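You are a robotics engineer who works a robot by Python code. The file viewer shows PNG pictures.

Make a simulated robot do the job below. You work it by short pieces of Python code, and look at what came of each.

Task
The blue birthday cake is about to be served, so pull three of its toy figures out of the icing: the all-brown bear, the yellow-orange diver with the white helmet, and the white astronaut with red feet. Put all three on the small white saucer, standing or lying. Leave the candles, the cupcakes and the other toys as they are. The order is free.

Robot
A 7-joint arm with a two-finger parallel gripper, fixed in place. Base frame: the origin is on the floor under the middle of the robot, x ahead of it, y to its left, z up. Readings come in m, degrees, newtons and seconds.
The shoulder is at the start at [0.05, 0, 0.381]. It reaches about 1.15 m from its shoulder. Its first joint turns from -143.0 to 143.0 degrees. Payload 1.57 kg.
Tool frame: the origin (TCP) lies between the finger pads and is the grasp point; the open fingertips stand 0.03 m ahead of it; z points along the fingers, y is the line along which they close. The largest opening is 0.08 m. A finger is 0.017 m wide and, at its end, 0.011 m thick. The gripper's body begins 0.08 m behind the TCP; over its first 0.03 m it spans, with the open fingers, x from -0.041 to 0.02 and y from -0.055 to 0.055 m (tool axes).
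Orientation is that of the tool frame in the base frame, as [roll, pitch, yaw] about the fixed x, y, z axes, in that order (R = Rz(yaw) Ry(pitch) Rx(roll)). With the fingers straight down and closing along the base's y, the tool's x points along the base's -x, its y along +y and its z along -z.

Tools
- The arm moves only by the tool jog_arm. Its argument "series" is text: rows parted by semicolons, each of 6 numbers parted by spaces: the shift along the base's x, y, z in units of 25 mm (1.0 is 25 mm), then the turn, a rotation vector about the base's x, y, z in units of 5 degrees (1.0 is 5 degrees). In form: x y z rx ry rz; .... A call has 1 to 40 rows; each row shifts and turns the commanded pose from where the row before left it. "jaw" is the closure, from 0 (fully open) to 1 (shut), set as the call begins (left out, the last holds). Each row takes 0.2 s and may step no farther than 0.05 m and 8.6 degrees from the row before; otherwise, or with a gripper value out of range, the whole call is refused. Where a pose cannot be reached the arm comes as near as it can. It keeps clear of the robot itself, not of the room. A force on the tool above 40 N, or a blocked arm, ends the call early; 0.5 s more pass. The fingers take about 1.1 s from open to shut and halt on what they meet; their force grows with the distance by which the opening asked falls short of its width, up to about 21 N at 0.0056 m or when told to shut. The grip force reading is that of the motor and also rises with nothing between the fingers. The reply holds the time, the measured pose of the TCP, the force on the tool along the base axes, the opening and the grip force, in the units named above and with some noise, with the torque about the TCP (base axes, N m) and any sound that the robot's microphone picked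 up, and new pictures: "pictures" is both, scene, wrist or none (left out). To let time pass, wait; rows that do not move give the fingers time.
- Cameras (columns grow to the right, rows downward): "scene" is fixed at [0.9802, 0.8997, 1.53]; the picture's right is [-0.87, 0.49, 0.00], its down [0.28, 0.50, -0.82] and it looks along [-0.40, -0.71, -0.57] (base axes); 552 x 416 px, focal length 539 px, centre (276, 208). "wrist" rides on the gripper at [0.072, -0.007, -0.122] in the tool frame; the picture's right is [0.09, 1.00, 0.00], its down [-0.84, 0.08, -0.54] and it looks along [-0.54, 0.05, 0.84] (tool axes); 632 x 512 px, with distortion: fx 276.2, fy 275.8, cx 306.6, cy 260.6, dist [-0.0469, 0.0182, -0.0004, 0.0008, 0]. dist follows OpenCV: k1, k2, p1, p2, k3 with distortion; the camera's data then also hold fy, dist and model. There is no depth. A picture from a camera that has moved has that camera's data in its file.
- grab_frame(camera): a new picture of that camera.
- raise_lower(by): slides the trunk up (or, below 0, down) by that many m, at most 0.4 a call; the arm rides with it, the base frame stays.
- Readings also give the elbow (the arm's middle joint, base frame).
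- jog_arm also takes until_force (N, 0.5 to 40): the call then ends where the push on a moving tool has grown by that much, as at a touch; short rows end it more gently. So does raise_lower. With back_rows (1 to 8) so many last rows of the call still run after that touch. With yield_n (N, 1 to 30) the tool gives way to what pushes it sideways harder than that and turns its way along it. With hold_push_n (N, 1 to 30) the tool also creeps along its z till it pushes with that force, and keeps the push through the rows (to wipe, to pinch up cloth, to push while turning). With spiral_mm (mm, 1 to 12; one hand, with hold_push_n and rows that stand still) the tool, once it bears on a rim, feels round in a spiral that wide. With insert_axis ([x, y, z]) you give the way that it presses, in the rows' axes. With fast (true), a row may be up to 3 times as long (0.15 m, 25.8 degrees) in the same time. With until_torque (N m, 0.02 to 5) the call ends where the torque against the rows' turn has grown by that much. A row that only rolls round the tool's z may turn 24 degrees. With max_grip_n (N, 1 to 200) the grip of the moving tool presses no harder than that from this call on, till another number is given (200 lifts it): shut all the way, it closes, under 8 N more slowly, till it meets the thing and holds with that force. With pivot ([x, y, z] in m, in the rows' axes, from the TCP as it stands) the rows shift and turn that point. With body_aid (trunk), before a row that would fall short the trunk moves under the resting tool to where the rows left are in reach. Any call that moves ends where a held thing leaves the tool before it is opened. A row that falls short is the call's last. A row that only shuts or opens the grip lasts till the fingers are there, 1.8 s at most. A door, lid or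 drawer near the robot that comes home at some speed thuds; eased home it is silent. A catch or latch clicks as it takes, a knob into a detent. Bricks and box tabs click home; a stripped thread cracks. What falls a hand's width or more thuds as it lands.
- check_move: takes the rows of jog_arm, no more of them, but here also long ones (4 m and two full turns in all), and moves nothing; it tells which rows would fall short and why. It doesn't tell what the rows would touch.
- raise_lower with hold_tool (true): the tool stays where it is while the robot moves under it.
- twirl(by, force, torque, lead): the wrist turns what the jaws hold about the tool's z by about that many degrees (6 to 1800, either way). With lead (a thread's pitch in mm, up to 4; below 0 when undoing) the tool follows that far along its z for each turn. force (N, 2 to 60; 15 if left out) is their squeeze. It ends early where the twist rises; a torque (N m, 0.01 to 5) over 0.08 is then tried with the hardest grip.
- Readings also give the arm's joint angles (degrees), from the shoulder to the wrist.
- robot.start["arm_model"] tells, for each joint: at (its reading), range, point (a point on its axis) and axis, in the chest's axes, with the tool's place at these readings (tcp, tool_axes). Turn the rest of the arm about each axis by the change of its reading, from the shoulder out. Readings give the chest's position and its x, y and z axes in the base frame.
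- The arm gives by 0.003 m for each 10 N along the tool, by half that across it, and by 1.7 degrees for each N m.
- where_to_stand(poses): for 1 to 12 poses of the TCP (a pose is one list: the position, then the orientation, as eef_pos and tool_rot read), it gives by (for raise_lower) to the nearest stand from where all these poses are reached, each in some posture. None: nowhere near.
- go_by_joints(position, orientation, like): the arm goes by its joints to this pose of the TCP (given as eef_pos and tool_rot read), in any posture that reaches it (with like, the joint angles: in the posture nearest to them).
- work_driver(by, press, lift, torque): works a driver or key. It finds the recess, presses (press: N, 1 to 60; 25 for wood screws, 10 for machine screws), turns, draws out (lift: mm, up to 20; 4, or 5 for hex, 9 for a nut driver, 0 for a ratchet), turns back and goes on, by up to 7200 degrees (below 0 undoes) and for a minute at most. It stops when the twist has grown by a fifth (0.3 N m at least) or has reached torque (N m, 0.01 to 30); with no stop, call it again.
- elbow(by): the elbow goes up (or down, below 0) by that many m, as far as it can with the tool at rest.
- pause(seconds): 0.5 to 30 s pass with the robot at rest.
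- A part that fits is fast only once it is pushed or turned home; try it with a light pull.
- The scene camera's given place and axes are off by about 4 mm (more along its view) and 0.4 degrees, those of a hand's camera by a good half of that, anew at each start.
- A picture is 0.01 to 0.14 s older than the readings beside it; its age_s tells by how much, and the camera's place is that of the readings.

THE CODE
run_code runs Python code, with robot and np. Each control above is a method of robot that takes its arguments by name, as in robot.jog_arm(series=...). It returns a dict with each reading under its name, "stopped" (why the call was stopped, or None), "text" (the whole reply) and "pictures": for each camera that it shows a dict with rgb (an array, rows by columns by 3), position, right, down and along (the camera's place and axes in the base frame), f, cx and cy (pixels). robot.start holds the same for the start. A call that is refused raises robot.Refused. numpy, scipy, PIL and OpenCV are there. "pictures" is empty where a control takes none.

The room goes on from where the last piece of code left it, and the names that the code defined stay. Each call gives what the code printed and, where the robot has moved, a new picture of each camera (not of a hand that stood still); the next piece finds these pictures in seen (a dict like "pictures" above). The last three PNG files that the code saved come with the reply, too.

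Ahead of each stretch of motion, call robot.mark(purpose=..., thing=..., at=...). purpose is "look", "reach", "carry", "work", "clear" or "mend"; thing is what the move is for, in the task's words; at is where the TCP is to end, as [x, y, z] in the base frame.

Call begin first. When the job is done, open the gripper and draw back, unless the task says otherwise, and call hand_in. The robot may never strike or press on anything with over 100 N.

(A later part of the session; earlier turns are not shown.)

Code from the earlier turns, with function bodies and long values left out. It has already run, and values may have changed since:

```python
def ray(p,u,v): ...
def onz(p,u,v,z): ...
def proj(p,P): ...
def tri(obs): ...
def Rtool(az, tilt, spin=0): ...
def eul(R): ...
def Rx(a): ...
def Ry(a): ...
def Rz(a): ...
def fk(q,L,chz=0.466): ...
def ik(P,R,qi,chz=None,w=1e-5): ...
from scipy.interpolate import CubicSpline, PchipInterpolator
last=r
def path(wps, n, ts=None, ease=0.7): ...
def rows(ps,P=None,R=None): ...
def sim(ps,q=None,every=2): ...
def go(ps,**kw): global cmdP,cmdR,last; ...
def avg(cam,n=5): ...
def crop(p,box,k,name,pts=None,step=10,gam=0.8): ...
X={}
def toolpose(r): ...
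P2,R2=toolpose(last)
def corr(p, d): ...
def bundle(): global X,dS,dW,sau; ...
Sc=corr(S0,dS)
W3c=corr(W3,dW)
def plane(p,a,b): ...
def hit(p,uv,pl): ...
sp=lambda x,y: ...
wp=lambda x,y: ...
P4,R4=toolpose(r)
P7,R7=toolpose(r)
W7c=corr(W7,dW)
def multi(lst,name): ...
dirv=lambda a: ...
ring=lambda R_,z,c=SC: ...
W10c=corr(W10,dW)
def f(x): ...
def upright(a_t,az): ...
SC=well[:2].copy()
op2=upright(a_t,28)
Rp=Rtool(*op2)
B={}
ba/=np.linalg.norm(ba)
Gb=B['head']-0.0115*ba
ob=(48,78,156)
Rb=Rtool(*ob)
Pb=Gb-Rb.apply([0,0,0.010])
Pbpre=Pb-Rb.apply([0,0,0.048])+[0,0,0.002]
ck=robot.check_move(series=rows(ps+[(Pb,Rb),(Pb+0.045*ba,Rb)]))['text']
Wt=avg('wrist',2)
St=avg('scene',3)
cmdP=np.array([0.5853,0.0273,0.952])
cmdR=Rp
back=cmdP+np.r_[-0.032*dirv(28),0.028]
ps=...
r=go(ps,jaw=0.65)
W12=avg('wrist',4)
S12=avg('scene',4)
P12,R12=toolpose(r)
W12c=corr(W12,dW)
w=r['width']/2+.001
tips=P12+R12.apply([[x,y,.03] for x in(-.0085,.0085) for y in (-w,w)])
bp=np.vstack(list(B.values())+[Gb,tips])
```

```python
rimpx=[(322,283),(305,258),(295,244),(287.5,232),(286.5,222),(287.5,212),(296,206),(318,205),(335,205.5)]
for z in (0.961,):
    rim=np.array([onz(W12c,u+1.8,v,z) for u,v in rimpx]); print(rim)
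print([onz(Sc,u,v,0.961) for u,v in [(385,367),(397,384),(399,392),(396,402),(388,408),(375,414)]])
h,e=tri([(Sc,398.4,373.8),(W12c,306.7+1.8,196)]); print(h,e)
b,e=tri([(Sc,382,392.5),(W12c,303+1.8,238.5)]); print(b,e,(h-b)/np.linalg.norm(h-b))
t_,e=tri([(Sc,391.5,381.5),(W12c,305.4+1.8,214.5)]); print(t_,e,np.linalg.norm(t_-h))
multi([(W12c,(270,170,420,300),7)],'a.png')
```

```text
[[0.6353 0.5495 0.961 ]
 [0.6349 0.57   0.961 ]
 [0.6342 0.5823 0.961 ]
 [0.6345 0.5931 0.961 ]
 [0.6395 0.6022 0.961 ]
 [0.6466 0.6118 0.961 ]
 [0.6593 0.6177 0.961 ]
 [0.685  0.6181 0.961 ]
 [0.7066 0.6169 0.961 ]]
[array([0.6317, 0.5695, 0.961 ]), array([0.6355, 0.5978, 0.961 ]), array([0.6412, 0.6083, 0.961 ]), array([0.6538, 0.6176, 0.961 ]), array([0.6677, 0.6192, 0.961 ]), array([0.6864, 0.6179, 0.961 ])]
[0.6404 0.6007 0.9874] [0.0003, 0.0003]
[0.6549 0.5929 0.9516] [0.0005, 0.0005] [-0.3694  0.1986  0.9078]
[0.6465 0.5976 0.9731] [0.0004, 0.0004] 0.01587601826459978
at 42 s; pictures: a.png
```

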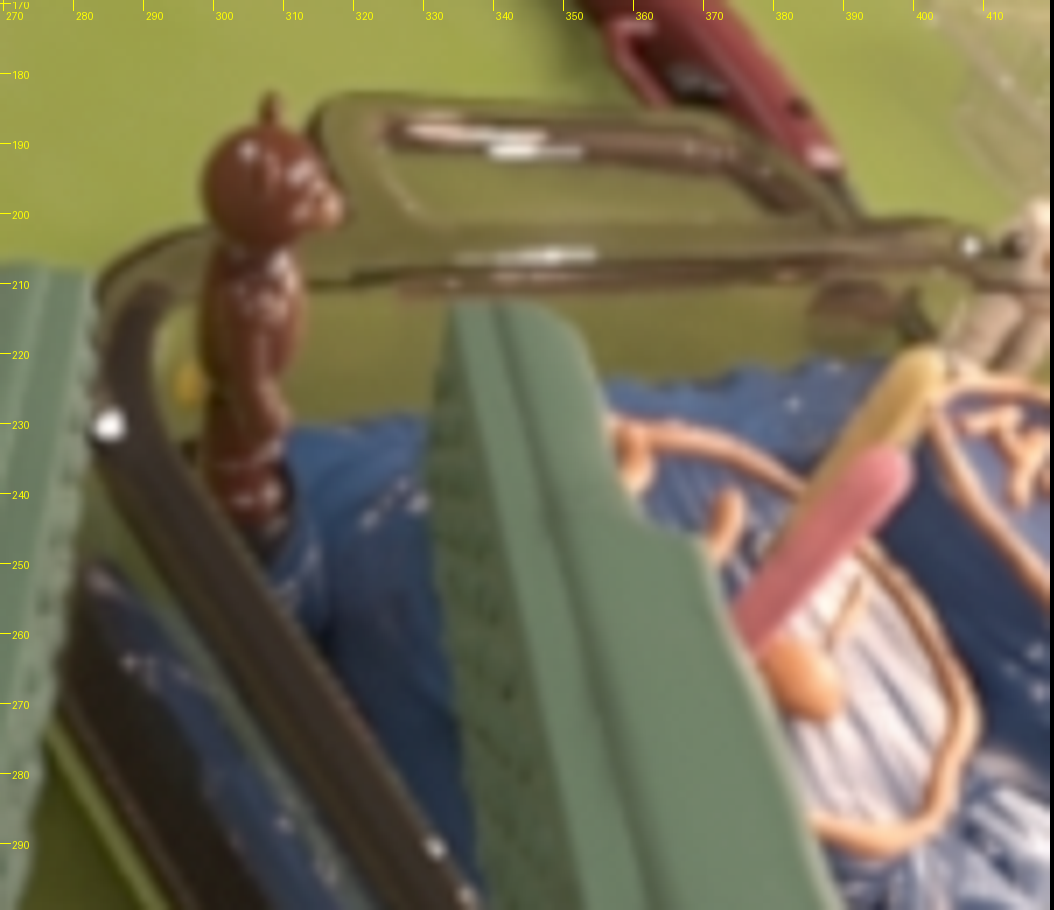

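```python
rp=np.array([(0.635,0.50),(0.635,0.55),(0.6345,0.59),(0.6395,0.604),(0.647,0.613),(0.659,0.618),(0.70,0.618)])
tt=np.r_[0,np.cumsum(np.linalg.norm(np.diff(rp,axis=0),axis=1))]
rimP=np.c_[PchipInterpolator(tt,rp)(np.linspace(0,tt[-1],200)),np.full(200,0.961)]
def boxd(Pt,lo,hi): 
    d=np.maximum(np.maximum(np.array(lo)-Pt,Pt-np.array(hi)),0); return np.linalg.norm(d,axis=1).min()
def clear(P,R,w,pts):
    Pt=R.inv().apply(pts-P); h_=w/2+.0005
    return min(boxd(Pt,[-.0085,-h_-.011,0.01],[.0085,-h_,.03]),boxd(Pt,[-.0085,-h_-.015,-.08],[.0085,-h_,.01]),boxd(Pt,[-.0085,h_,0.01],[.0085,h_+.011,.03]),boxd(Pt,[-.0085,h_,-.08],[.0085,h_+.015,.01]),boxd(Pt,[-.041,-.055,-.13],[.02,.055,-.08]))
bh=np.array([0.6406,0.6009,0.9876]); ba=np.array([-0.36,0.2,0.911]); ba/=np.linalg.norm(ba)
for d in (0.008,0.011,0.013):
  for tilt in (78,84,88):
    o=[]
    for spin in (156,162,168):
        R_=Rtool(49,tilt,spin); P_=bh-d*ba-R_.apply([0,0,0.012])
        o.append((spin,round(1000*(min(clear(P_,R_,w,rimP) for w in(.011,.016,.022))-.003),1),round(ik(P_+.04*ba,R_,np.array(last['joint angles']),.5695)[1],4)))
    print(d,tilt,[tuple(float(x) for x in y) for y in o])
```

```text
0.008 78 [(156.0, 0.7, 0.0), (162.0, 1.8, 0.0), (168.0, 2.8, 0.0)]
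0.008 84 [(156.0, 2.3, 0.0), (162.0, 3.5, 0.0), (168.0, 4.5, 0.0)]
0.008 88 [(156.0, 3.1, 0.0), (162.0, 4.4, 0.0), (168.0, 5.6, 0.0)]
0.011 78 [(156.0, -2.3, 0.0), (162.0, -1.1, 0.0), (168.0, -0.1, 0.0)]
0.011 84 [(156.0, -0.7, 0.0), (162.0, 0.6, 0.0), (168.0, 1.6, 0.0)]
0.011 88 [(156.0, 0.1, 0.0), (162.0, 1.5, 0.0), (168.0, 2.7, 0.0)]
0.013 78 [(156.0, -3.0, 0.0), (162.0, -3.0, 0.0), (168.0, -2.0, 0.0)]
0.013 84 [(156.0, -2.7, 0.0), (162.0, -1.4, 0.0), (168.0, -0.3, 0.0)]
0.013 88 [(156.0, -1.9, 0.0), (162.0, -0.5, 0.0), (168.0, 0.8, 0.0)]
at 42 s; pictures: none, as the robot has not moved
```

```python
ob2=(49,80,157); Rb=Rtool(*ob2); Pb=bh-0.0048*ba-Rb.apply([0,-0.001,0.011]); print(Pb,min(clear(Pb,Rb,w,rimP) for w in(.014,.02,.028))-.003)
robot.mark(purpose='reach',thing='all-brown bear',at=Pb.tolist())
ps=path([[*cmdP,*ob],[*(Pb+[0.0005,0,-0.0005]),*ob2]],9)
r=go(ps,until_force=3)
W13=avg('wrist',3); S13=avg('scene',3); P13,R13=toolpose(r); W13c=corr(W13,dW)
print(R13.inv().apply(bh-P13))
multi([(W13c,(265,190,350,295),8,bh[None]),(corr(S13,dS),(368,330,438,413),10,bh[None])],'a.png')
```

```text
[0.636  0.5912 0.9855] 0.004494619423462148
rows 9 max step 0.0068 m 0.35 deg
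t: 44.2
eef_pos: [0.6373, 0.5914, 0.9847]
tool_rot: [114.4, -64.8, 116.9]
force: [-0.7, 0.6, -0.3]
moment: [0.01, 0.0, 0.01]
width: 0.0282
gripper_force: 0.0
joint angles: [-13.3, 11.2, -16.9, 8.5, 44.9, 8.8, 141.1]
elbow: [0.3001, 0.2392, 0.981]
joints allow a turn about the tool's z of: [30.0, -340.0]
trunk travel left (down, up): [-0.205, 0.005]
chest position: [0.0006, 0.002, 0.57]
chest axes: [[1.0, 0.0, -0.0017], [0.0, 1.0, -0.003], [0.0017, 0.003, 1.0]]
err [ 0.0008  0.0002 -0.0003] [-0.2255 -0.0611  0.25  ]
[ 0.0056 -0.0016  0.0087]
at 44 s; pictures: scene, wrist, a.png
```

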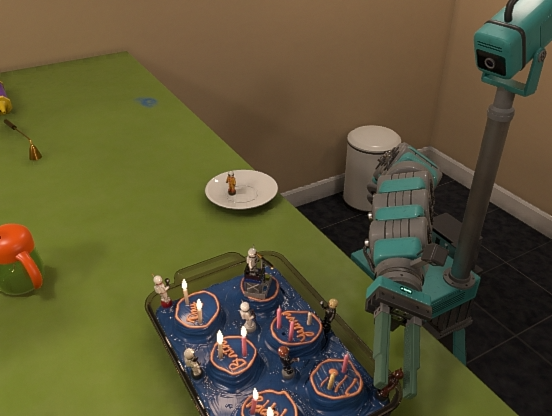

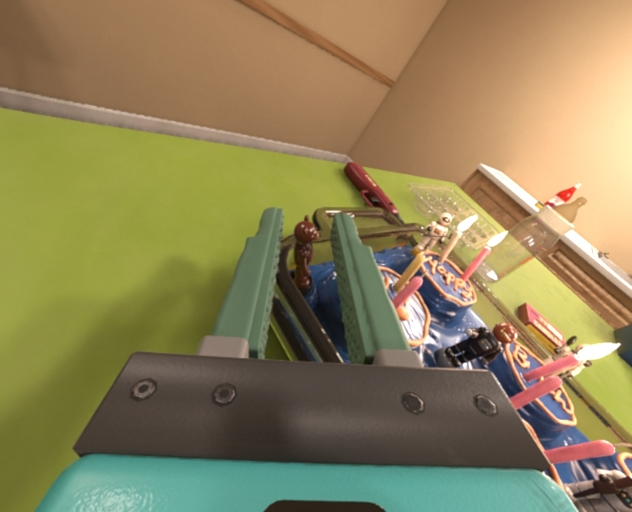

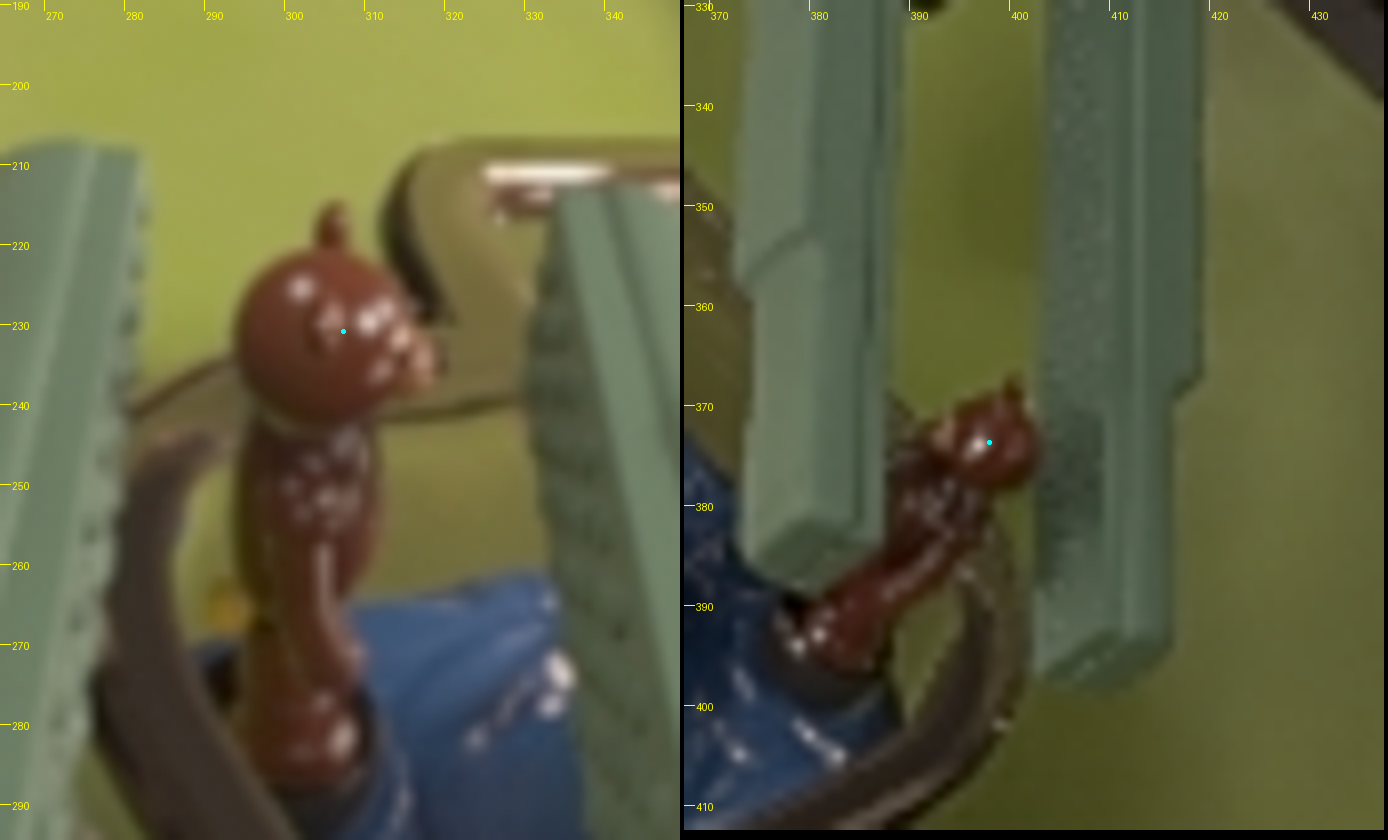

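```python
r=go([(cmdP,cmdR)]*4,jaw=1)
W14=avg('wrist',2)
if r['width']>0.008:
    up=np.array([-0.30,0.17,0.94])
    robot.mark(purpose='work',thing='all-brown bear',at=(cmdP+up*0.012).tolist())
    r=go(path([[*cmdP,*ob2],[*(cmdP+up*0.012),*ob2]],7,ease=0.3))
W15=avg('wrist',3); S15=avg('scene',4); P15,R15=toolpose(r)
multi([(W14,(275,200,340,305),7),(W15,(275,200,340,305),7),(S15,(368,345,428,410),11)],'a.png')
```

```text
rows 4 max step 0.0000 m 0.00 deg
t: 45.8
eef_pos: [0.6381, 0.5925, 0.984]
tool_rot: [114.5, -64.8, 116.8]
force: [0.2, 1.2, 0.4]
mean force: [0.01, -0.23, 0.02]
moment: [0.01, 0.02, 0.01]
width: 0.011
gripper_force: 20.7
joint angles: [-13.4, 11.1, -16.9, 8.5, 44.9, 8.8, 141.1]
elbow: [0.2997, 0.242, 0.9817]
joints allow a turn about the tool's z of: [30.0, -340.0]
trunk travel left (down, up): [-0.205, 0.005]
chest position: [0.0005, 0.002, 0.57]
chest axes: [[1.0, 0.0, -0.0016], [0.0, 1.0, -0.003], [0.0016, 0.003, 1.0]]
err [ 0.0016  0.0013 -0.001 ] [-0.2447 -0.023   0.2406]
rows 7 max step 0.0020 m 0.00 deg
t: 47.5
eef_pos: [0.6318, 0.5929, 0.9964]
tool_rot: [114.4, -64.7, 116.8]
force: [1.2, -0.6, -0.3]
moment: [0.0, -0.04, 0.02]
width: 0.011
gripper_force: 21.2
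joint angles: [-14.1, 11.3, -16.4, 7.8, 40.4, 9.4, 145.0]
elbow: [0.2985, 0.2407, 0.9854]
joints allow a turn about the tool's z of: [30.0, -340.0]
trunk travel left (down, up): [-0.205, 0.005]
chest position: [0.0005, 0.002, 0.57]
chest axes: [[1.0, 0.0, -0.0017], [0.0, 1.0, -0.0029], [0.0017, 0.0029, 1.0]]
err [-0.0011 -0.0004  0.0001] [-0.3149 -0.1058  0.1499]
at 48 s; pictures: scene, wrist, a.png
```

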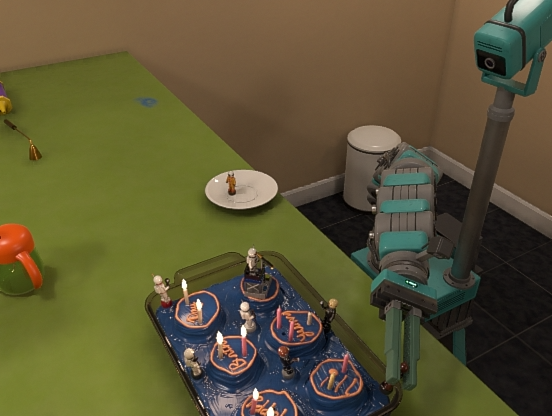

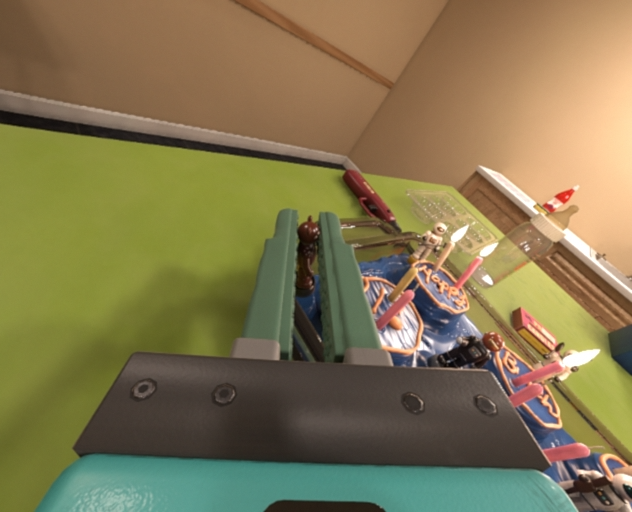

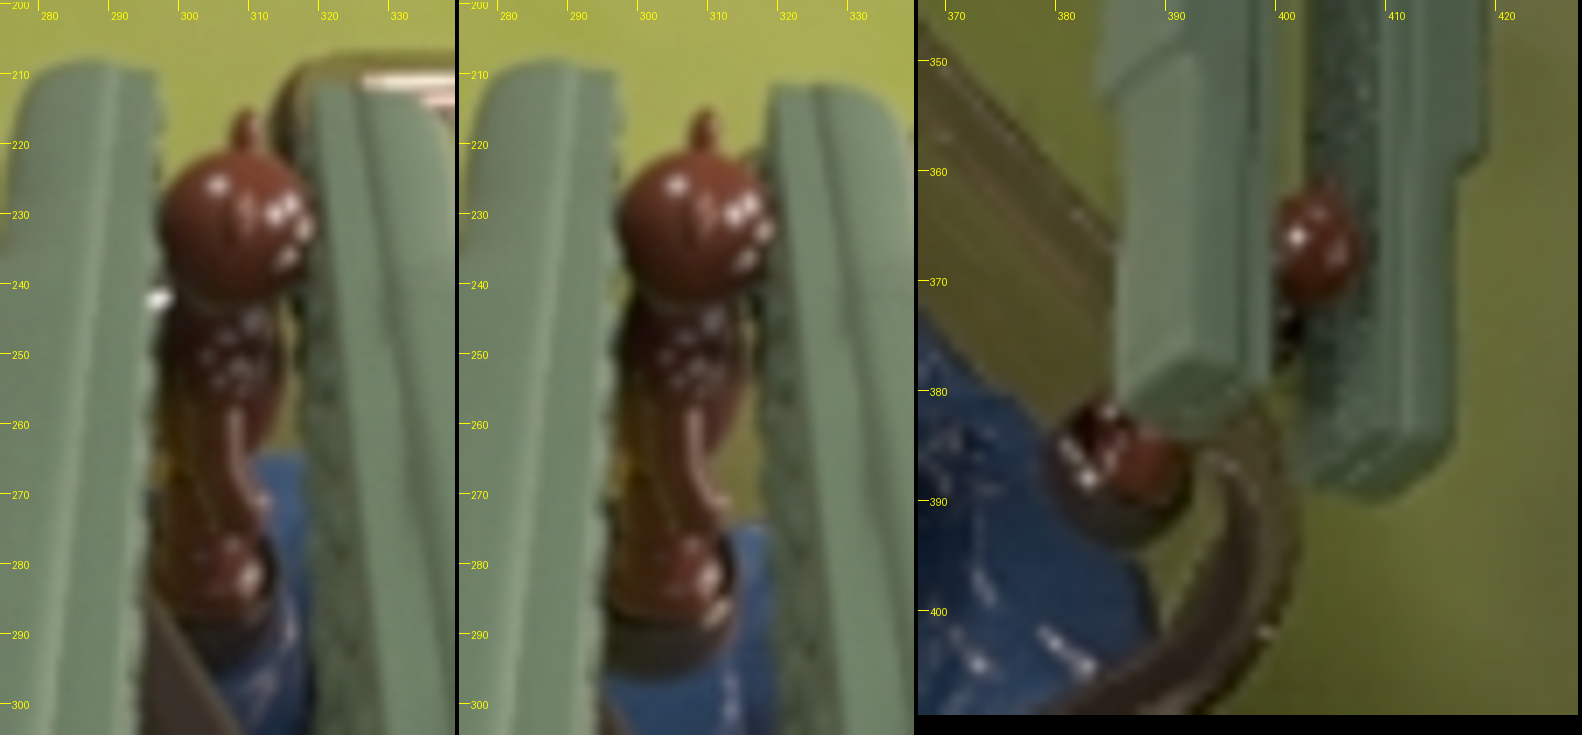

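```python
W15c=corr(W15,dW)
h,e=tri([(Sc,403,367),(W15c,308.7,232)]); b,e2=tri([(Sc,386.3,385.5),(W15c,303.5,281)])
a=(h-b)/np.linalg.norm(h-b); print(e,e2,np.linalg.norm(h-b),'tool',R15.inv().apply(h-P15),R15.inv().apply(b-P15),R15.inv().apply(a))
a_t=R15.inv().apply(a); h_t=R15.inv().apply(h-P15); h_t[1]=0; b_t=h_t-0.047*a_t
Bp=SC+0.021*dirv(100); opb=upright(a_t,22); Rp=Rtool(*opb); print(opb)
Pd=np.r_[Bp,0.916]-Rp.apply(b_t); Ph=Pd+[-0.001,0.003,0.028]
robot.mark(purpose='carry',thing='all-brown bear',at=Pd.tolist())
ps=path([[*cmdP,*ob2],[*(cmdP+[-0.005,0.0,0.027]),49,80,158],[0.585,0.535,1.03,46,79,163],[0.555,0.31,1.022,35,78,174],[Ph[0]-0.005,Ph[1]+0.06,1.004,24,opb[1],opb[2]-1],[*Ph,*opb]],32,ts=[0,.17,.33,.57,.8,1],ease=0.5)
sim(ps,every=4); ck=robot.check_move(series=rows(ps+[(Pd,Rp)]))['text']; print(ck)
if ck.startswith('every'):
    r=go(ps)
    W16=avg('wrist',4); S16=avg('scene',6); P16,R16=toolpose(r); W16c=corr(W16,dW)
    pts=P16+R16.apply([h_t,b_t])
    multi([(W16c,(270,195,390,330),6,pts),(corr(S16,dS),(215,145,285,215),12,pts)],'a.png')
```

```text
[0.0003, 0.0003] [0.0002, 0.0002] 0.03971747800231575 tool [ 0.0058 -0.0004  0.0097] [-0.0329  0.0001  0.0184] [ 0.9752 -0.0147 -0.221 ]
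(22, np.float64(77.23147283202363), np.float64(180.86336235521728))
0 [0.6328 0.5933 1.    ] tip [0.6522 0.6155 0.9948] cam [0.5351 0.5336 1.0838] [-15.  12. -16.   7.  38.  10. 147.] 0.0
4 [0.6306 0.5933 1.0171] tip [0.65   0.6155 1.0119] cam [0.5333 0.5333 1.1011] [-17.  12. -15.   6.  32.  11. 151.] 0.0
8 [0.6132 0.5795 1.0273] tip [0.6329 0.6015 1.022 ] cam [0.5174 0.5197 1.1131] [-16.  10. -15.   8.  37.  10. 151.] 0.0
12 [0.5755 0.4979 1.0294] tip [0.5966 0.5184 1.0236] cam [0.4818 0.4417 1.1198] [-21.   4. -13.  16.  53.   8. 137.] 0.0
16 [0.5558 0.3389 1.0235] tip [0.5794 0.3564 1.0173] cam [0.462  0.2893 1.1177] [-23.  -1.  -6.  23.  58.   7. 126.] 0.0
20 [0.5557 0.1984 1.0134] tip [0.5815 0.2123 1.0069] cam [0.4598 0.1579 1.1098] [-13.  -5.  -1.  26.  56.   7. 122.] 0.0
24 [0.5574 0.1108 1.0016] tip [0.5842 0.1225 0.995 ] cam [0.4602 0.076  1.0988] [ -4.  -6.   3.  27.  54.   7. 118.] 0.0
28 [0.5601 0.0725 0.9925] tip [0.5872 0.0836 0.9858] cam [0.4624 0.0391 1.0897] [  1.  -6.   6.  28.  53.   7. 114.] 0.0
31 [0.562  0.0634 0.9875] tip [0.5891 0.0743 0.9809] cam [0.4642 0.0302 1.0848] [  2.  -6.   7.  28.  53.   7. 113.] 0.0
rows 33 max step 0.0424 m 3.09 deg
every row is in reach
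rows 32 max step 0.0424 m 3.09 deg
t: 55.0
eef_pos: [0.5632, 0.0643, 0.9884]
tool_rot: [-176.2, -77.0, 18.1]
force: [-1.2, -0.6, -0.2]
moment: [0.0, -0.01, -0.01]
width: 0.011
gripper_force: 20.6
joint angles: [-0.6, -5.5, 8.7, 27.7, 40.1, 6.0, 121.9]
elbow: [0.0959, -0.065, 1.0687]
joints allow a turn about the tool's z of: [70.0, -360.0]
trunk travel left (down, up): [-0.205, 0.005]
chest position: [0.0008, -0.0, 0.5687]
chest axes: [[1.0, 0.0, -0.0001], [0.0, 1.0, -0.0007], [0.0001, 0.0007, 1.0]]
err [0.0012 0.0009 0.0009] [-0.0639  0.1925 -0.0033]
at 55 s; pictures: scene, wrist, a.png
```

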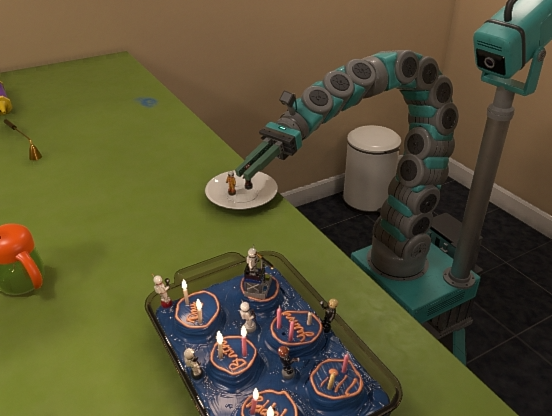

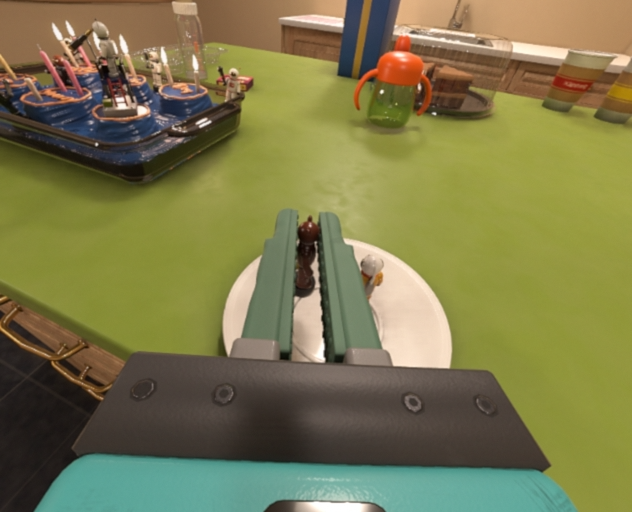

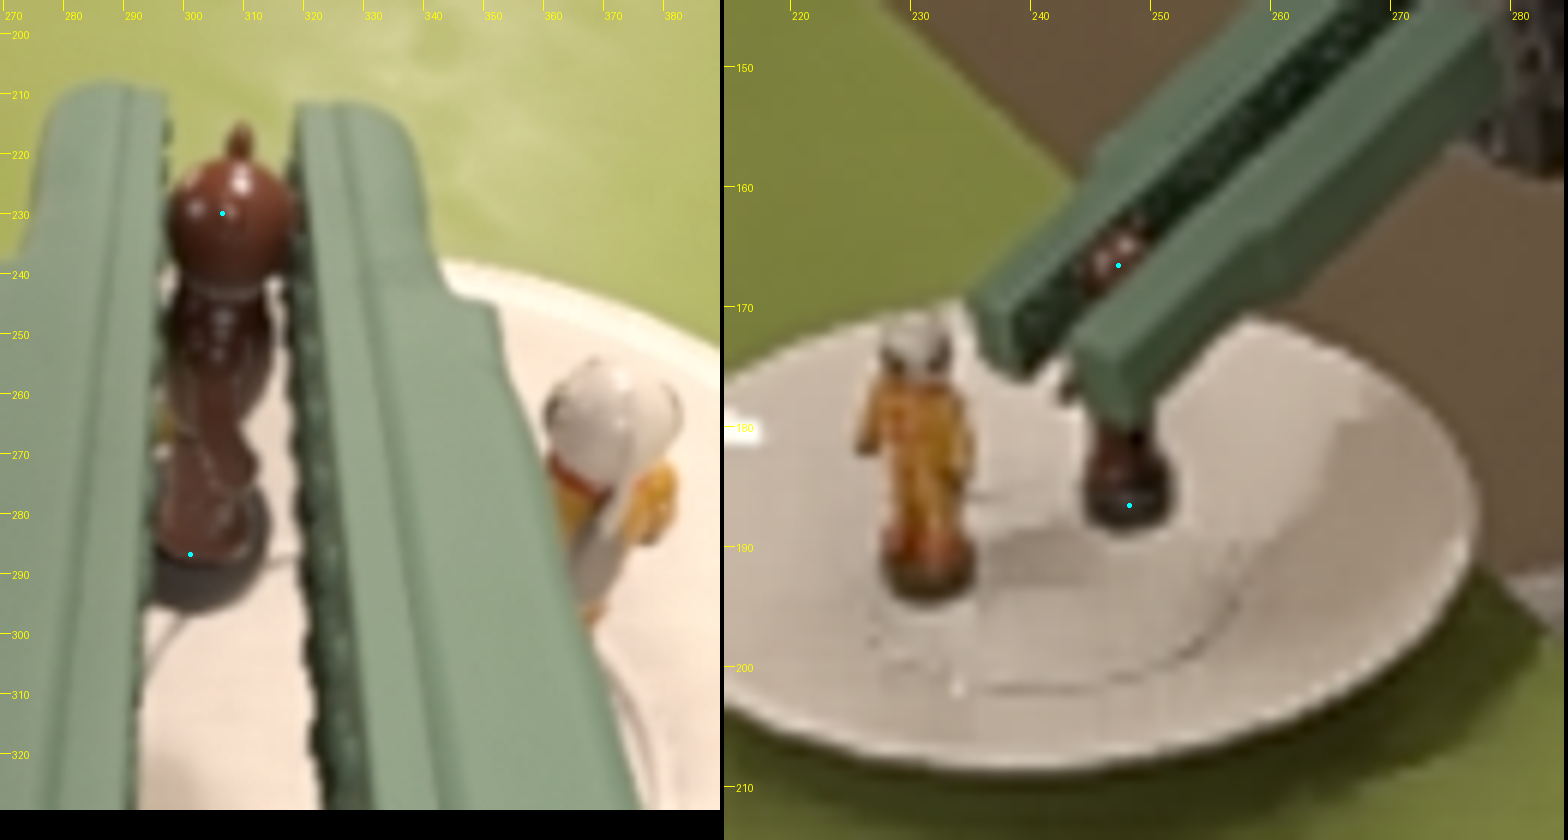

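```python
dh,e=tri([(Sc,230.4,172.9),(W16c,371.6,264.5)]); print('diver head',dh,e,Rp.inv().apply(dh-Pd))
ps=path([[*cmdP,*opb],[*(Pd+[-0.0005,0,0.002]),*opb]],8,ease=0.6)+[(Pd+[-0.0005,0,0.002-0.0007*i],Rp) for i in range(1,10)]
r=go(ps,until_force=1.8)
W17=avg('wrist',3); S17=avg('scene',4); P17,R17=toolpose(r); print('foot',P17+R17.apply(b_t))
multi([(W17,(270,195,400,330),6),(S17,(215,145,285,215),12)],'a.png')
```

```text
diver head [0.5939 0.0312 0.9641] [0.0004, 0.0004] [0.009  0.0385 0.0163]
rows 17 max step 0.0042 m 0.00 deg
t: 58.0
eef_pos: [0.5622, 0.0603, 0.9604]
tool_rot: [-176.2, -77.0, 18.1]
force: [-0.7, -0.2, 1.3]
moment: [0.0, 0.01, 0.0]
width: 0.011
gripper_force: 20.5
joint angles: [-0.8, -5.7, 12.0, 29.2, 38.1, 4.0, 117.9]
elbow: [0.101, -0.0863, 1.0544]
joints allow a turn about the tool's z of: [80.0, -360.0]
trunk travel left (down, up): [-0.205, 0.005]
chest position: [0.0007, -0.0, 0.5687]
chest axes: [[1.0, 0.0, 0.0], [0.0, 1.0, -0.0006], [0.0, 0.0006, 1.0]]
stopped in row 13: the force on the tool changed by as much as was asked; the commanded pose now lies on the row's line, as far along as the tool got
err [0. 0. 0.] [0. 0. 0.]
foot [0.572  0.0642 0.9169]
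at 58 s; pictures: scene, wrist, a.png
```

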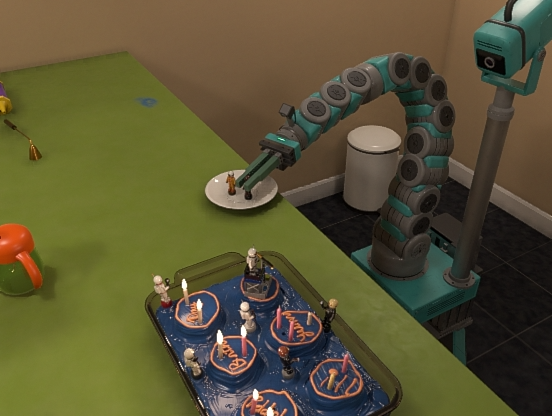

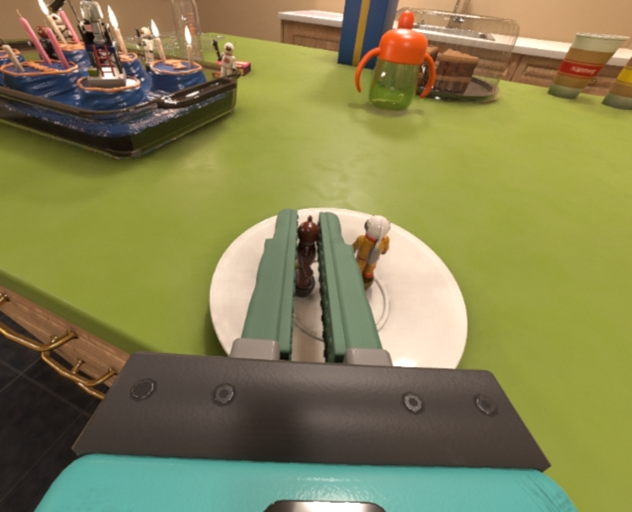

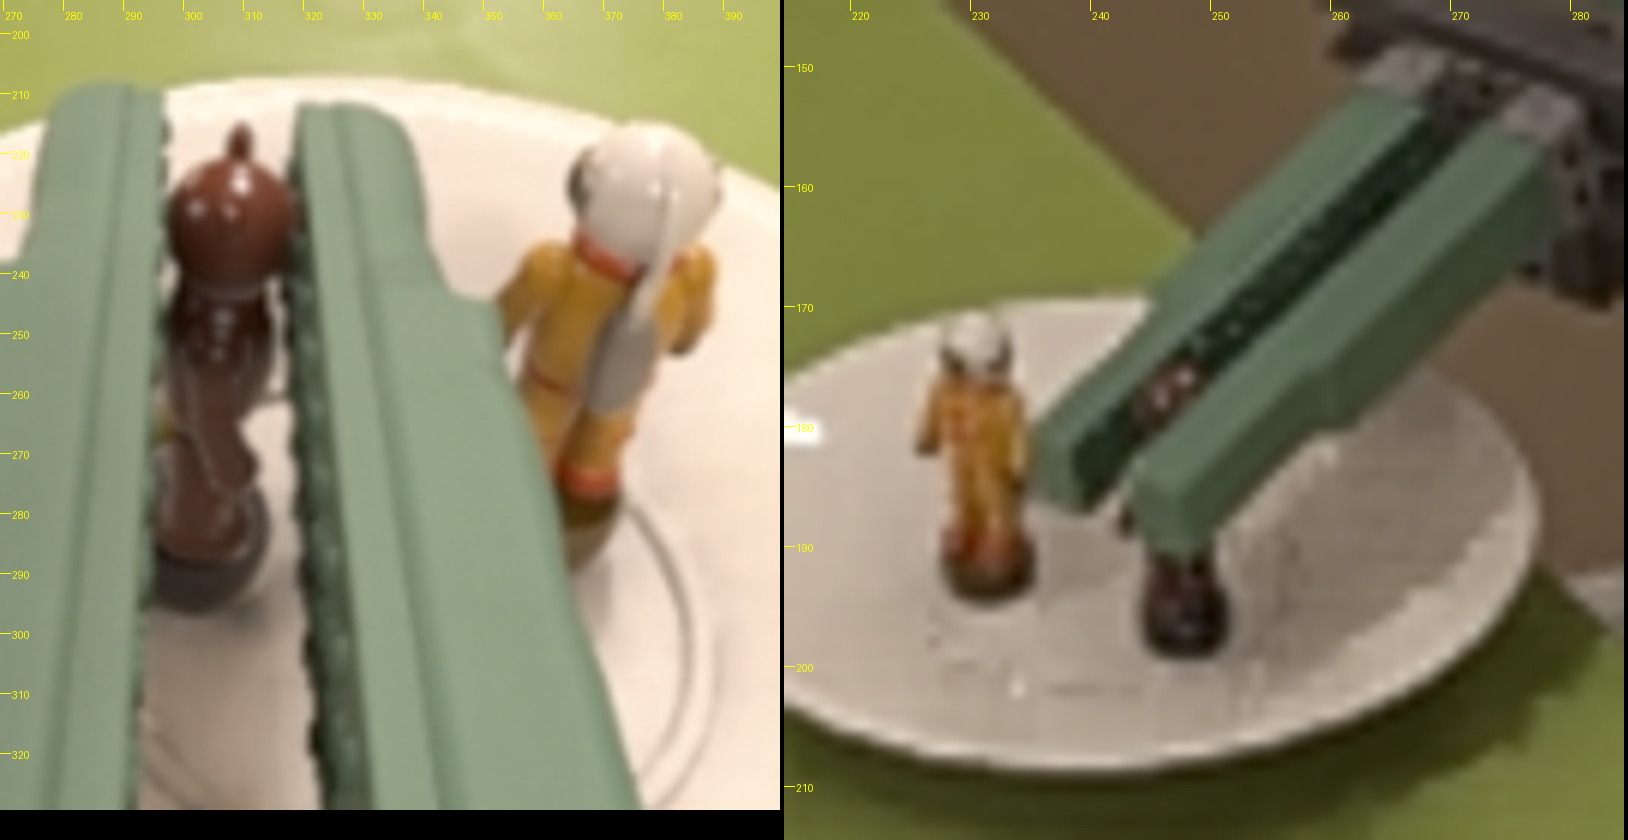

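```python
Aa={}
for n,(a,b,c) in dict(handL=((479.5,189),(231.2,46.9),None),elbL=((483.1,185.9),(231.9,43.4),None),shL=((488.1,174.2),(231.5,34.3),None),shR=((473.8,165.6),(220.6,29.8),(161.2,287.3)),handR=((464.7,172.4),(215.8,35.6),(168,286.5)),
   torch=((470.5,149),(211.2,15.6),(167,279.8)),head=((489.3,160.8),(226.4,22.6),(157.4,279)),chest=((476.3,175.9),(223.7,36.7),None),ant=((503.5,155.8),(233.3,17.7),(151.9,273.9)),base=((457,198.5),None,(166,300.8))).items():
    o=[(W7c,*a)]+([(W10c,*b)] if b else [])+([(Sc,*c)] if c else [])
    Aa[n],e=tri(o); print(n,Aa[n],e, tri(o[:2])[0])
aa=Aa['head']-Aa['base']; print(np.linalg.norm(aa)); aa/=np.linalg.norm(aa); print(aa)
for az in (15,30,45,60,75,90,105):
  o=[]
  for tilt in (75,80,85,90):
    l=Rtool(az,tilt,180).inv().apply(aa); sp_=180+np.degrees(np.arctan2(l[1],l[0])); R_=Rtool(az,tilt,sp_); P_=Aa['head']-0.005*aa-R_.apply([0,0,0.014])
    es=[]
    for d in (0,0.035):
        q,e=min((ik(P_+[0,-d*.3,d],R_,np.array(qi,float),0.5695) for qi in ([-15,10,0,12,50,10,120],[0,14,-10,5,70,15,100])),key=lambda x:x[1]); es.append(round(float(e),4))
    o.append((tilt,round(sp_),es))
  print(az,o)
```

```text
handL [0.8358 0.2848 0.9663] [0.0001, 0.0001] [0.8358 0.2848 0.9663]
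elbL [0.8363 0.2836 0.97  ] [0.0004, 0.0004] [0.8363 0.2836 0.97  ]
shL [0.8395 0.2857 0.979 ] [0.0, 0.0] [0.8395 0.2857 0.979 ]
shR [0.8373 0.3001 0.9811] [0.001, 0.0008, 0.0005] [0.8343 0.2983 0.9822]
handR [0.8268 0.3002 0.9769] [0.0001, 0.0003, 0.0004] [0.8265 0.3002 0.9769]
torch [0.8282 0.3053 0.9952] [0.0, 0.0001, 0.0001] [0.828  0.3053 0.9953]
head [0.8381 0.2903 0.9897] [0.0005, 0.0006, 0.0003] [0.8362 0.2895 0.9902]
chest [0.831  0.2914 0.9767] [0.0, 0.0] [0.831  0.2914 0.9767]
ant [0.843  0.2831 0.9957] [0.0002, 0.0005, 0.0007] [0.8425 0.2832 0.9956]
base [0.8336 0.2981 0.9499] [0.0008, 0.0008] [0.8336 0.2981 0.9499]
0.040838480264095194
[ 0.1104 -0.1894  0.9757]
15 [(75, 192, [0.0329, 0.0387]), (80, 192, [0.0228, 0.0285]), (85, 192, [0.0, 0.0]), (90, 192, [0.0, 0.0])]
30 [(75, 193, [0.0, 0.0]), (80, 193, [0.0, 0.0]), (85, 193, [0.0, 0.0]), (90, 193, [0.0, 0.0])]
45 [(75, 193, [0.0, 0.0002]), (80, 193, [0.0, 0.0]), (85, 192, [0.0, 0.0]), (90, 192, [0.0, 0.0])]
60 [(75, 192, [0.0131, 0.0254]), (80, 191, [0.0035, 0.0156]), (85, 191, [0.0, 0.0063]), (90, 191, [0.0, 0.0])]
75 [(75, 190, [0.0451, 0.0566]), (80, 189, [0.037, 0.0482]), (85, 189, [0.0295, 0.0403]), (90, 189, [0.0224, 0.0328])]
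90 [(75, 187, [0.0807, 0.0914]), (80, 187, [0.0738, 0.0842]), (85, 187, [0.0672, 0.0772]), (90, 186, [0.0609, 0.0704])]
105 [(75, 184, [0.1184, 0.1284]), (80, 184, [0.1124, 0.122]), (85, 183, [0.1064, 0.1156]), (90, 183, [0.1005, 0.1092])]
at 58 s; pictures: none, as the robot has not moved
```

```python
def ontool(p,uv,P,R,x):
    return R.inv().apply(hit(p,uv,(P+R.apply([x,0,0]),R.apply([1,0,0])))-P)
print([ontool(Sc,(195+x/8-.5,100+y/8-.5),P2,R2,-0.041) for x,y in [(925,372),(1040,383)]])
print([ontool(Sc,(235+x/12-.5,205+y/12-.5),P7,R7,-0.041) for x,y in [(472,272),(635,287)]])
print([ontool(Sc,(235+x/12-.5,205+y/12-.5),P4,R4,-0.041) for x,y in [(398,135),(598,152)]])
print('handle W3',[onz(W3c,350+x/8-.5,140+y/8-.5,0.960) for x,y in [(190,785),(380,848),(480,808),(700,650),(940,480),(935,390),(865,305)]])
print('handle S',[onz(Sc,130+x/5-.5,225+y/5-.5,0.963) for x,y in [(222,280),(235,235),(350,185),(490,138),(540,143)]])
hp=np.array([(x,y,0.961) for x in np.linspace(0.69,0.805,30) for y in np.linspace(0.255,0.283,8)])
rp2=np.array([(0.66,0.284),(0.75,0.283),(0.825,0.2825),(0.843,0.2855),(0.855,0.296),(0.859,0.312),(0.860,0.36)])
tt=np.r_[0,np.cumsum(np.linalg.norm(np.diff(rp2,axis=0),axis=1))]
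rim2=np.c_[PchipInterpolator(tt,rp2)(np.linspace(0,tt[-1],250)),np.full(250,0.961)]
cand=np.linspace(X['c1base'],X['c1tip'],30)
Ga=np.array([0.8327,0.2927,0.9772])
for az in (34,38,42):
  for tilt in (76,80,83):
    R_=Rtool(az,tilt,180); P_=Ga-R_.apply([0,0,0.013])
    print(az,tilt,'rim',round(boxd(R_.inv().apply(rim2-P_),[-.0085,-.03,-.08],[.0085,.03,.03])-.003,4),'box',round(boxd(R_.inv().apply(hp-P_),[-.041,-.018,-.13],[0,.018,-.085])-.003,4),'candle',round(clear(P_,R_,.035,cand)-.003,4),ik(P_+[0.004,-.01,.04],R_,np.array([-15,10,0,12,50,10,120.]),.569))
multi([(Sc,(135,245,255,335),7,np.vstack([rim2[::8],hp[::8]])),(W7c,(375,140,505,285),5,np.vstack([rim2[::8],hp[::8]]))],'a.png')
```

```text
[array([-0.041 ,  0.0147, -0.0797]), array([-0.041 , -0.0134, -0.0824])]
[array([-0.041 ,  0.0151, -0.0808]), array([-0.041 , -0.0095, -0.082 ])]
[array([-0.041 ,  0.0153, -0.0812]), array([-0.041 , -0.0147, -0.0818])]
handle W3 [array([0.6898, 0.2716, 0.96  ]), array([0.699 , 0.2561, 0.96  ]), array([0.711 , 0.2538, 0.96  ]), array([0.7477, 0.2542, 0.96  ]), array([0.795 , 0.2546, 0.96  ]), array([0.8093, 0.2639, 0.96  ]), array([0.8166, 0.278 , 0.96  ])]
handle S [array([0.8105, 0.2765, 0.963 ]), array([0.7993, 0.2588, 0.963 ]), array([0.7581, 0.2546, 0.963 ]), array([0.7084, 0.2559, 0.963 ]), array([0.6952, 0.2666, 0.963 ])]
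34 76 rim 0.0008 box 0.0033 candle 0.0109 (array([-10.3075,  13.6706,  -1.0596,   5.6961,  31.8266,  15.0989,
       152.4128]), np.float64(7.713746909707437e-06))
34 80 rim 0.0019 box 0.0016 candle 0.0112 (array([-10.1613,  12.5288,  -1.1397,   8.3268,  40.2529,  12.0559,
       143.4634]), np.float64(4.654838431627872e-06))
34 83 rim 0.0027 box 0.001 candle 0.0114 (array([-11.5879,  11.929 ,  -0.3182,   9.9206,  47.2322,  10.1954,
       134.7831]), np.float64(2.645111184682052e-06))
38 76 rim 0.0008 box 0.0097 candle 0.0122 (array([-10.0763,  14.4855,  -0.1138,   4.5446,  36.1555,  16.7063,
       147.8161]), np.float64(9.075251013488028e-06))
38 80 rim 0.0019 box 0.0081 candle 0.0126 (array([-10.3081,  13.2064,   0.0695,   7.4094,  44.1937,  13.7157,
       138.4468]), np.float64(4.697628329150932e-06))
38 83 rim 0.0027 box 0.0071 candle 0.0128 (array([-11.8771,  12.5542,   1.0167,   9.0666,  50.4991,  11.9722,
       130.1109]), np.float64(2.4062185783951487e-06))
42 76 rim 0.0009 box 0.016 candle 0.0122 (array([ -9.516 ,  15.6667,   0.6062,   2.81  ,  39.6968,  18.7006,
       145.1707]), np.float64(1.2825208426095788e-05))
42 80 rim 0.0019 box 0.0143 candle 0.0121 (array([ -9.8381,  14.1108,   0.8644,   6.1348,  47.403 ,  15.6164,
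       135.3612]), np.float64(5.702574247494413e-06))
42 83 rim 0.0027 box 0.0133 candle 0.0121 (array([-11.3714,  13.3691,   1.8097,   7.9253,  53.1625,  13.9352,
       127.3857]), np.float64(3.0166888969706284e-06))
at 58 s; pictures: a.png
```

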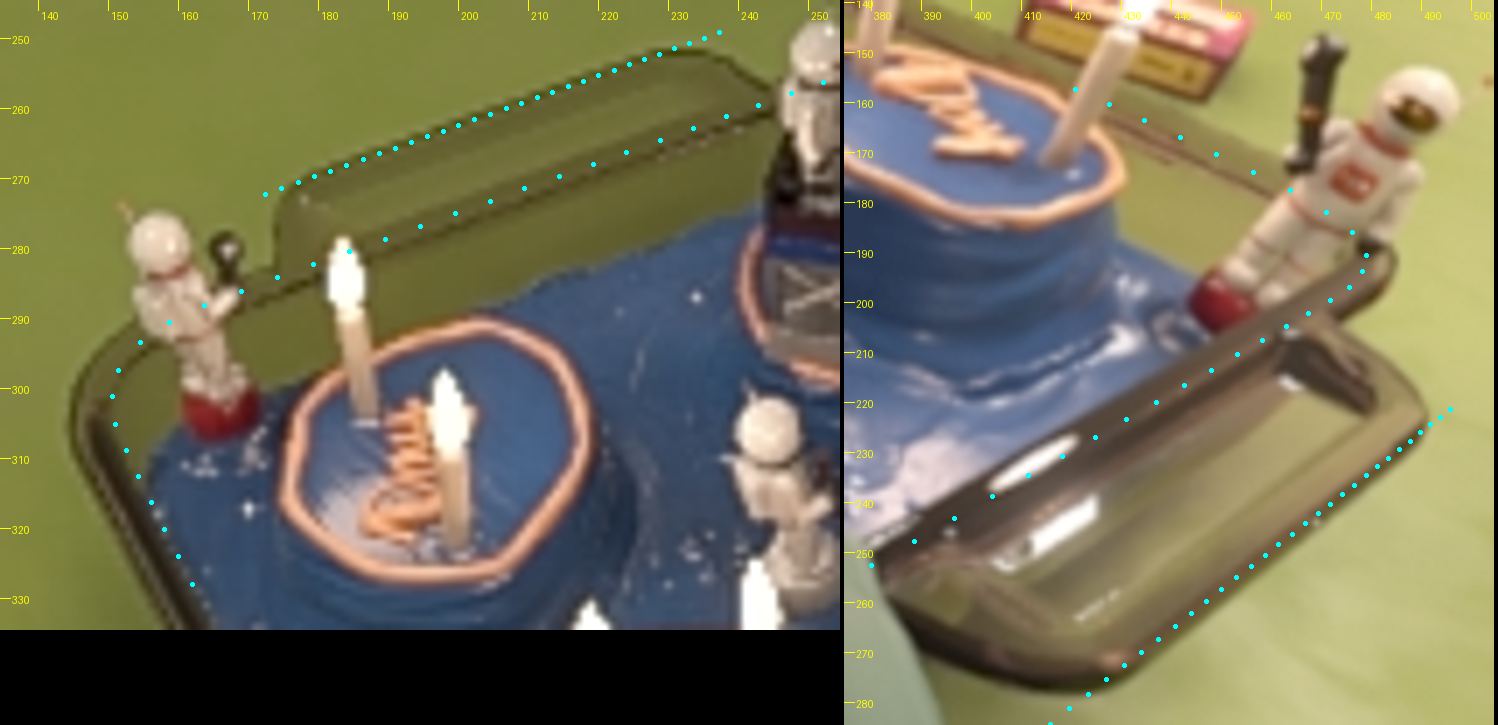

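```python
oa=(41,81,180); Ra=Rtool(*oa); Ga=np.array([0.8327,0.2927,0.9777]); Pa=Ga-Ra.apply([0,0,0.013]); Papre=Pa-Ra.apply([0,0,0.045])+[0,0,0.005]
cmdP=np.array([0.5622,0.0603,0.9598]); cmdR=Rp
back=cmdP+np.r_[-0.006*dirv(22),0.036]
ps2=path([[*back,*opb],[0.585,0.088,1.03,25,77.5,180.5],[0.70,0.185,1.022,36,80,180],[*Papre,*oa]],19,ts=[0,.22,.62,1],ease=0.6)
sim(ps2,every=3)
ck=robot.check_move(series=rows([(back,Rp)]+ps2+[(Pa,Ra),(Pa+0.04*aa,Ra)]))['text']; print(ck)
robot.mark(purpose='clear',thing='all-brown bear',at=back.tolist())
r=go([(cmdP,cmdR)],jaw=0.725)
if r['width']>0.019 and ck.startswith('every'):
    r=go(path([[*cmdP,*opb],[*back,*opb]],6,ease=0.5))
    robot.mark(purpose='reach',thing='white astronaut with red feet',at=Pa.tolist())
    r=go(ps2,jaw=0.55)
    W18=avg('wrist',4); S18=avg('scene',4); P18,R18=toolpose(r); W18c=corr(W18,dW)
    w=r['width']/2+.001
    tips=P18+R18.apply([[x,y,.03] for x in(-.0085,.0085) for y in (-w,w)])
    bp=np.vstack(list(Aa.values())+[tips])
    multi([(W18c,(260,155,355,270),8,bp),(corr(S18,dS),(140,235,220,320),10,bp)],'a.png')
```

```text
0 [0.5587 0.0607 1.0015] tip [0.5858 0.0718 0.9949] cam [0.4611 0.0272 1.0988] [ -0.  -6.   8.  27.  38.   7. 124.] 0.0
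3 [0.5741 0.0772 1.0255] tip [0.6009 0.0891 1.0189] cam [0.4772 0.0411 1.1225] [ -2.  -4.   6.  25.  39.   8. 128.] 0.0
6 [0.611  0.1116 1.0292] tip [0.637  0.1253 1.023 ] cam [0.5156 0.0689 1.125 ] [ -6.  -2.   7.  23.  39.   8. 126.] 0.0
9 [0.6752 0.1649 1.0246] tip [0.6996 0.1814 1.0192] cam [0.5827 0.1109 1.1176] [-14.   2.   8.  20.  41.   9. 121.] 0.0
12 [0.7282 0.2077 1.0164] tip [0.7516 0.2259 1.0114] cam [0.6385 0.1467 1.1078] [-18.   5.   9.  17.  43.  10. 119.] 0.0
15 [0.767  0.2381 1.0025] tip [0.7897 0.2572 0.9978] cam [0.6791 0.1732 1.093 ] [-21.   8.   9.  14.  45.  11. 118.] 0.0
18 [0.7895 0.2551 0.9918] tip [0.8118 0.2746 0.9871] cam [0.7024 0.1887 1.082 ] [-21.  10.   9.  13.  46.  11. 118.] 0.0
rows 22 max step 0.0460 m 2.27 deg
every row is in reach
rows 1 max step 0.0000 m 0.00 deg
t: 58.8
eef_pos: [0.5624, 0.0604, 0.9609]
tool_rot: [-176.5, -76.9, 18.3]
force: [0.4, -0.5, -0.2]
mean force: [0.13, 0.28, 0.67]
moment: [-0.02, -0.01, -0.01]
width: 0.0223
gripper_force: 0.1
joint angles: [-0.8, -5.7, 11.9, 29.1, 38.2, 4.0, 117.9]
elbow: [0.1004, -0.0841, 1.0534]
joints allow a turn about the tool's z of: [80.0, -360.0]
trunk travel left (down, up): [-0.205, 0.005]
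chest position: [0.0008, -0.0, 0.5687]
chest axes: [[1.0, 0.0, -0.0001], [0.0, 1.0, -0.0006], [0.0001, 0.0006, 1.0]]
err [0.0002 0.0001 0.0011] [-0.1593  0.2664 -0.0957]
rows 6 max step 0.0074 m 0.00 deg
t: 60.3
eef_pos: [0.5579, 0.0582, 0.9961]
tool_rot: [-176.6, -77.0, 18.4]
force: [-0.4, 0.2, 0.8]
moment: [0.0, -0.02, -0.02]
width: 0.0223
gripper_force: 0.0
joint angles: [0.9, -5.7, 8.2, 27.4, 40.9, 6.8, 121.9]
elbow: [0.0925, -0.0631, 1.0665]
joints allow a turn about the tool's z of: [70.0, -360.0]
trunk travel left (down, up): [-0.205, 0.005]
chest position: [0.0007, -0.0, 0.5687]
chest axes: [[1.0, 0.0, 0.0], [0.0, 1.0, -0.0007], [0.0, 0.0007, 1.0]]
err [0.0013 0.0001 0.0003] [-0.1492  0.1644 -0.0932]
rows 19 max step 0.0287 m 2.27 deg
t: 64.5
eef_pos: [0.7911, 0.2554, 0.9945]
tool_rot: [179.7, -80.9, 41.5]
force: [0.4, 0.3, 0.1]
moment: [-0.03, 0.0, 0.03]
width: 0.0361
gripper_force: 0.0
joint angles: [-19.3, 9.7, 7.5, 12.9, 48.5, 11.8, 118.0]
elbow: [0.3671, 0.0302, 1.0111]
joints allow a turn about the tool's z of: [50.0, -300.0]
trunk travel left (down, up): [-0.205, 0.005]
chest position: [0.0018, 0.0007, 0.5688]
chest axes: [[1.0, 0.0, -0.0021], [0.0, 1.0, -0.0015], [0.0021, 0.0015, 1.0]]
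err [0.0016 0.0003 0.0027] [-0.1014  0.0441  0.2037]
at 64 s; pictures: scene, wrist, a.png
```

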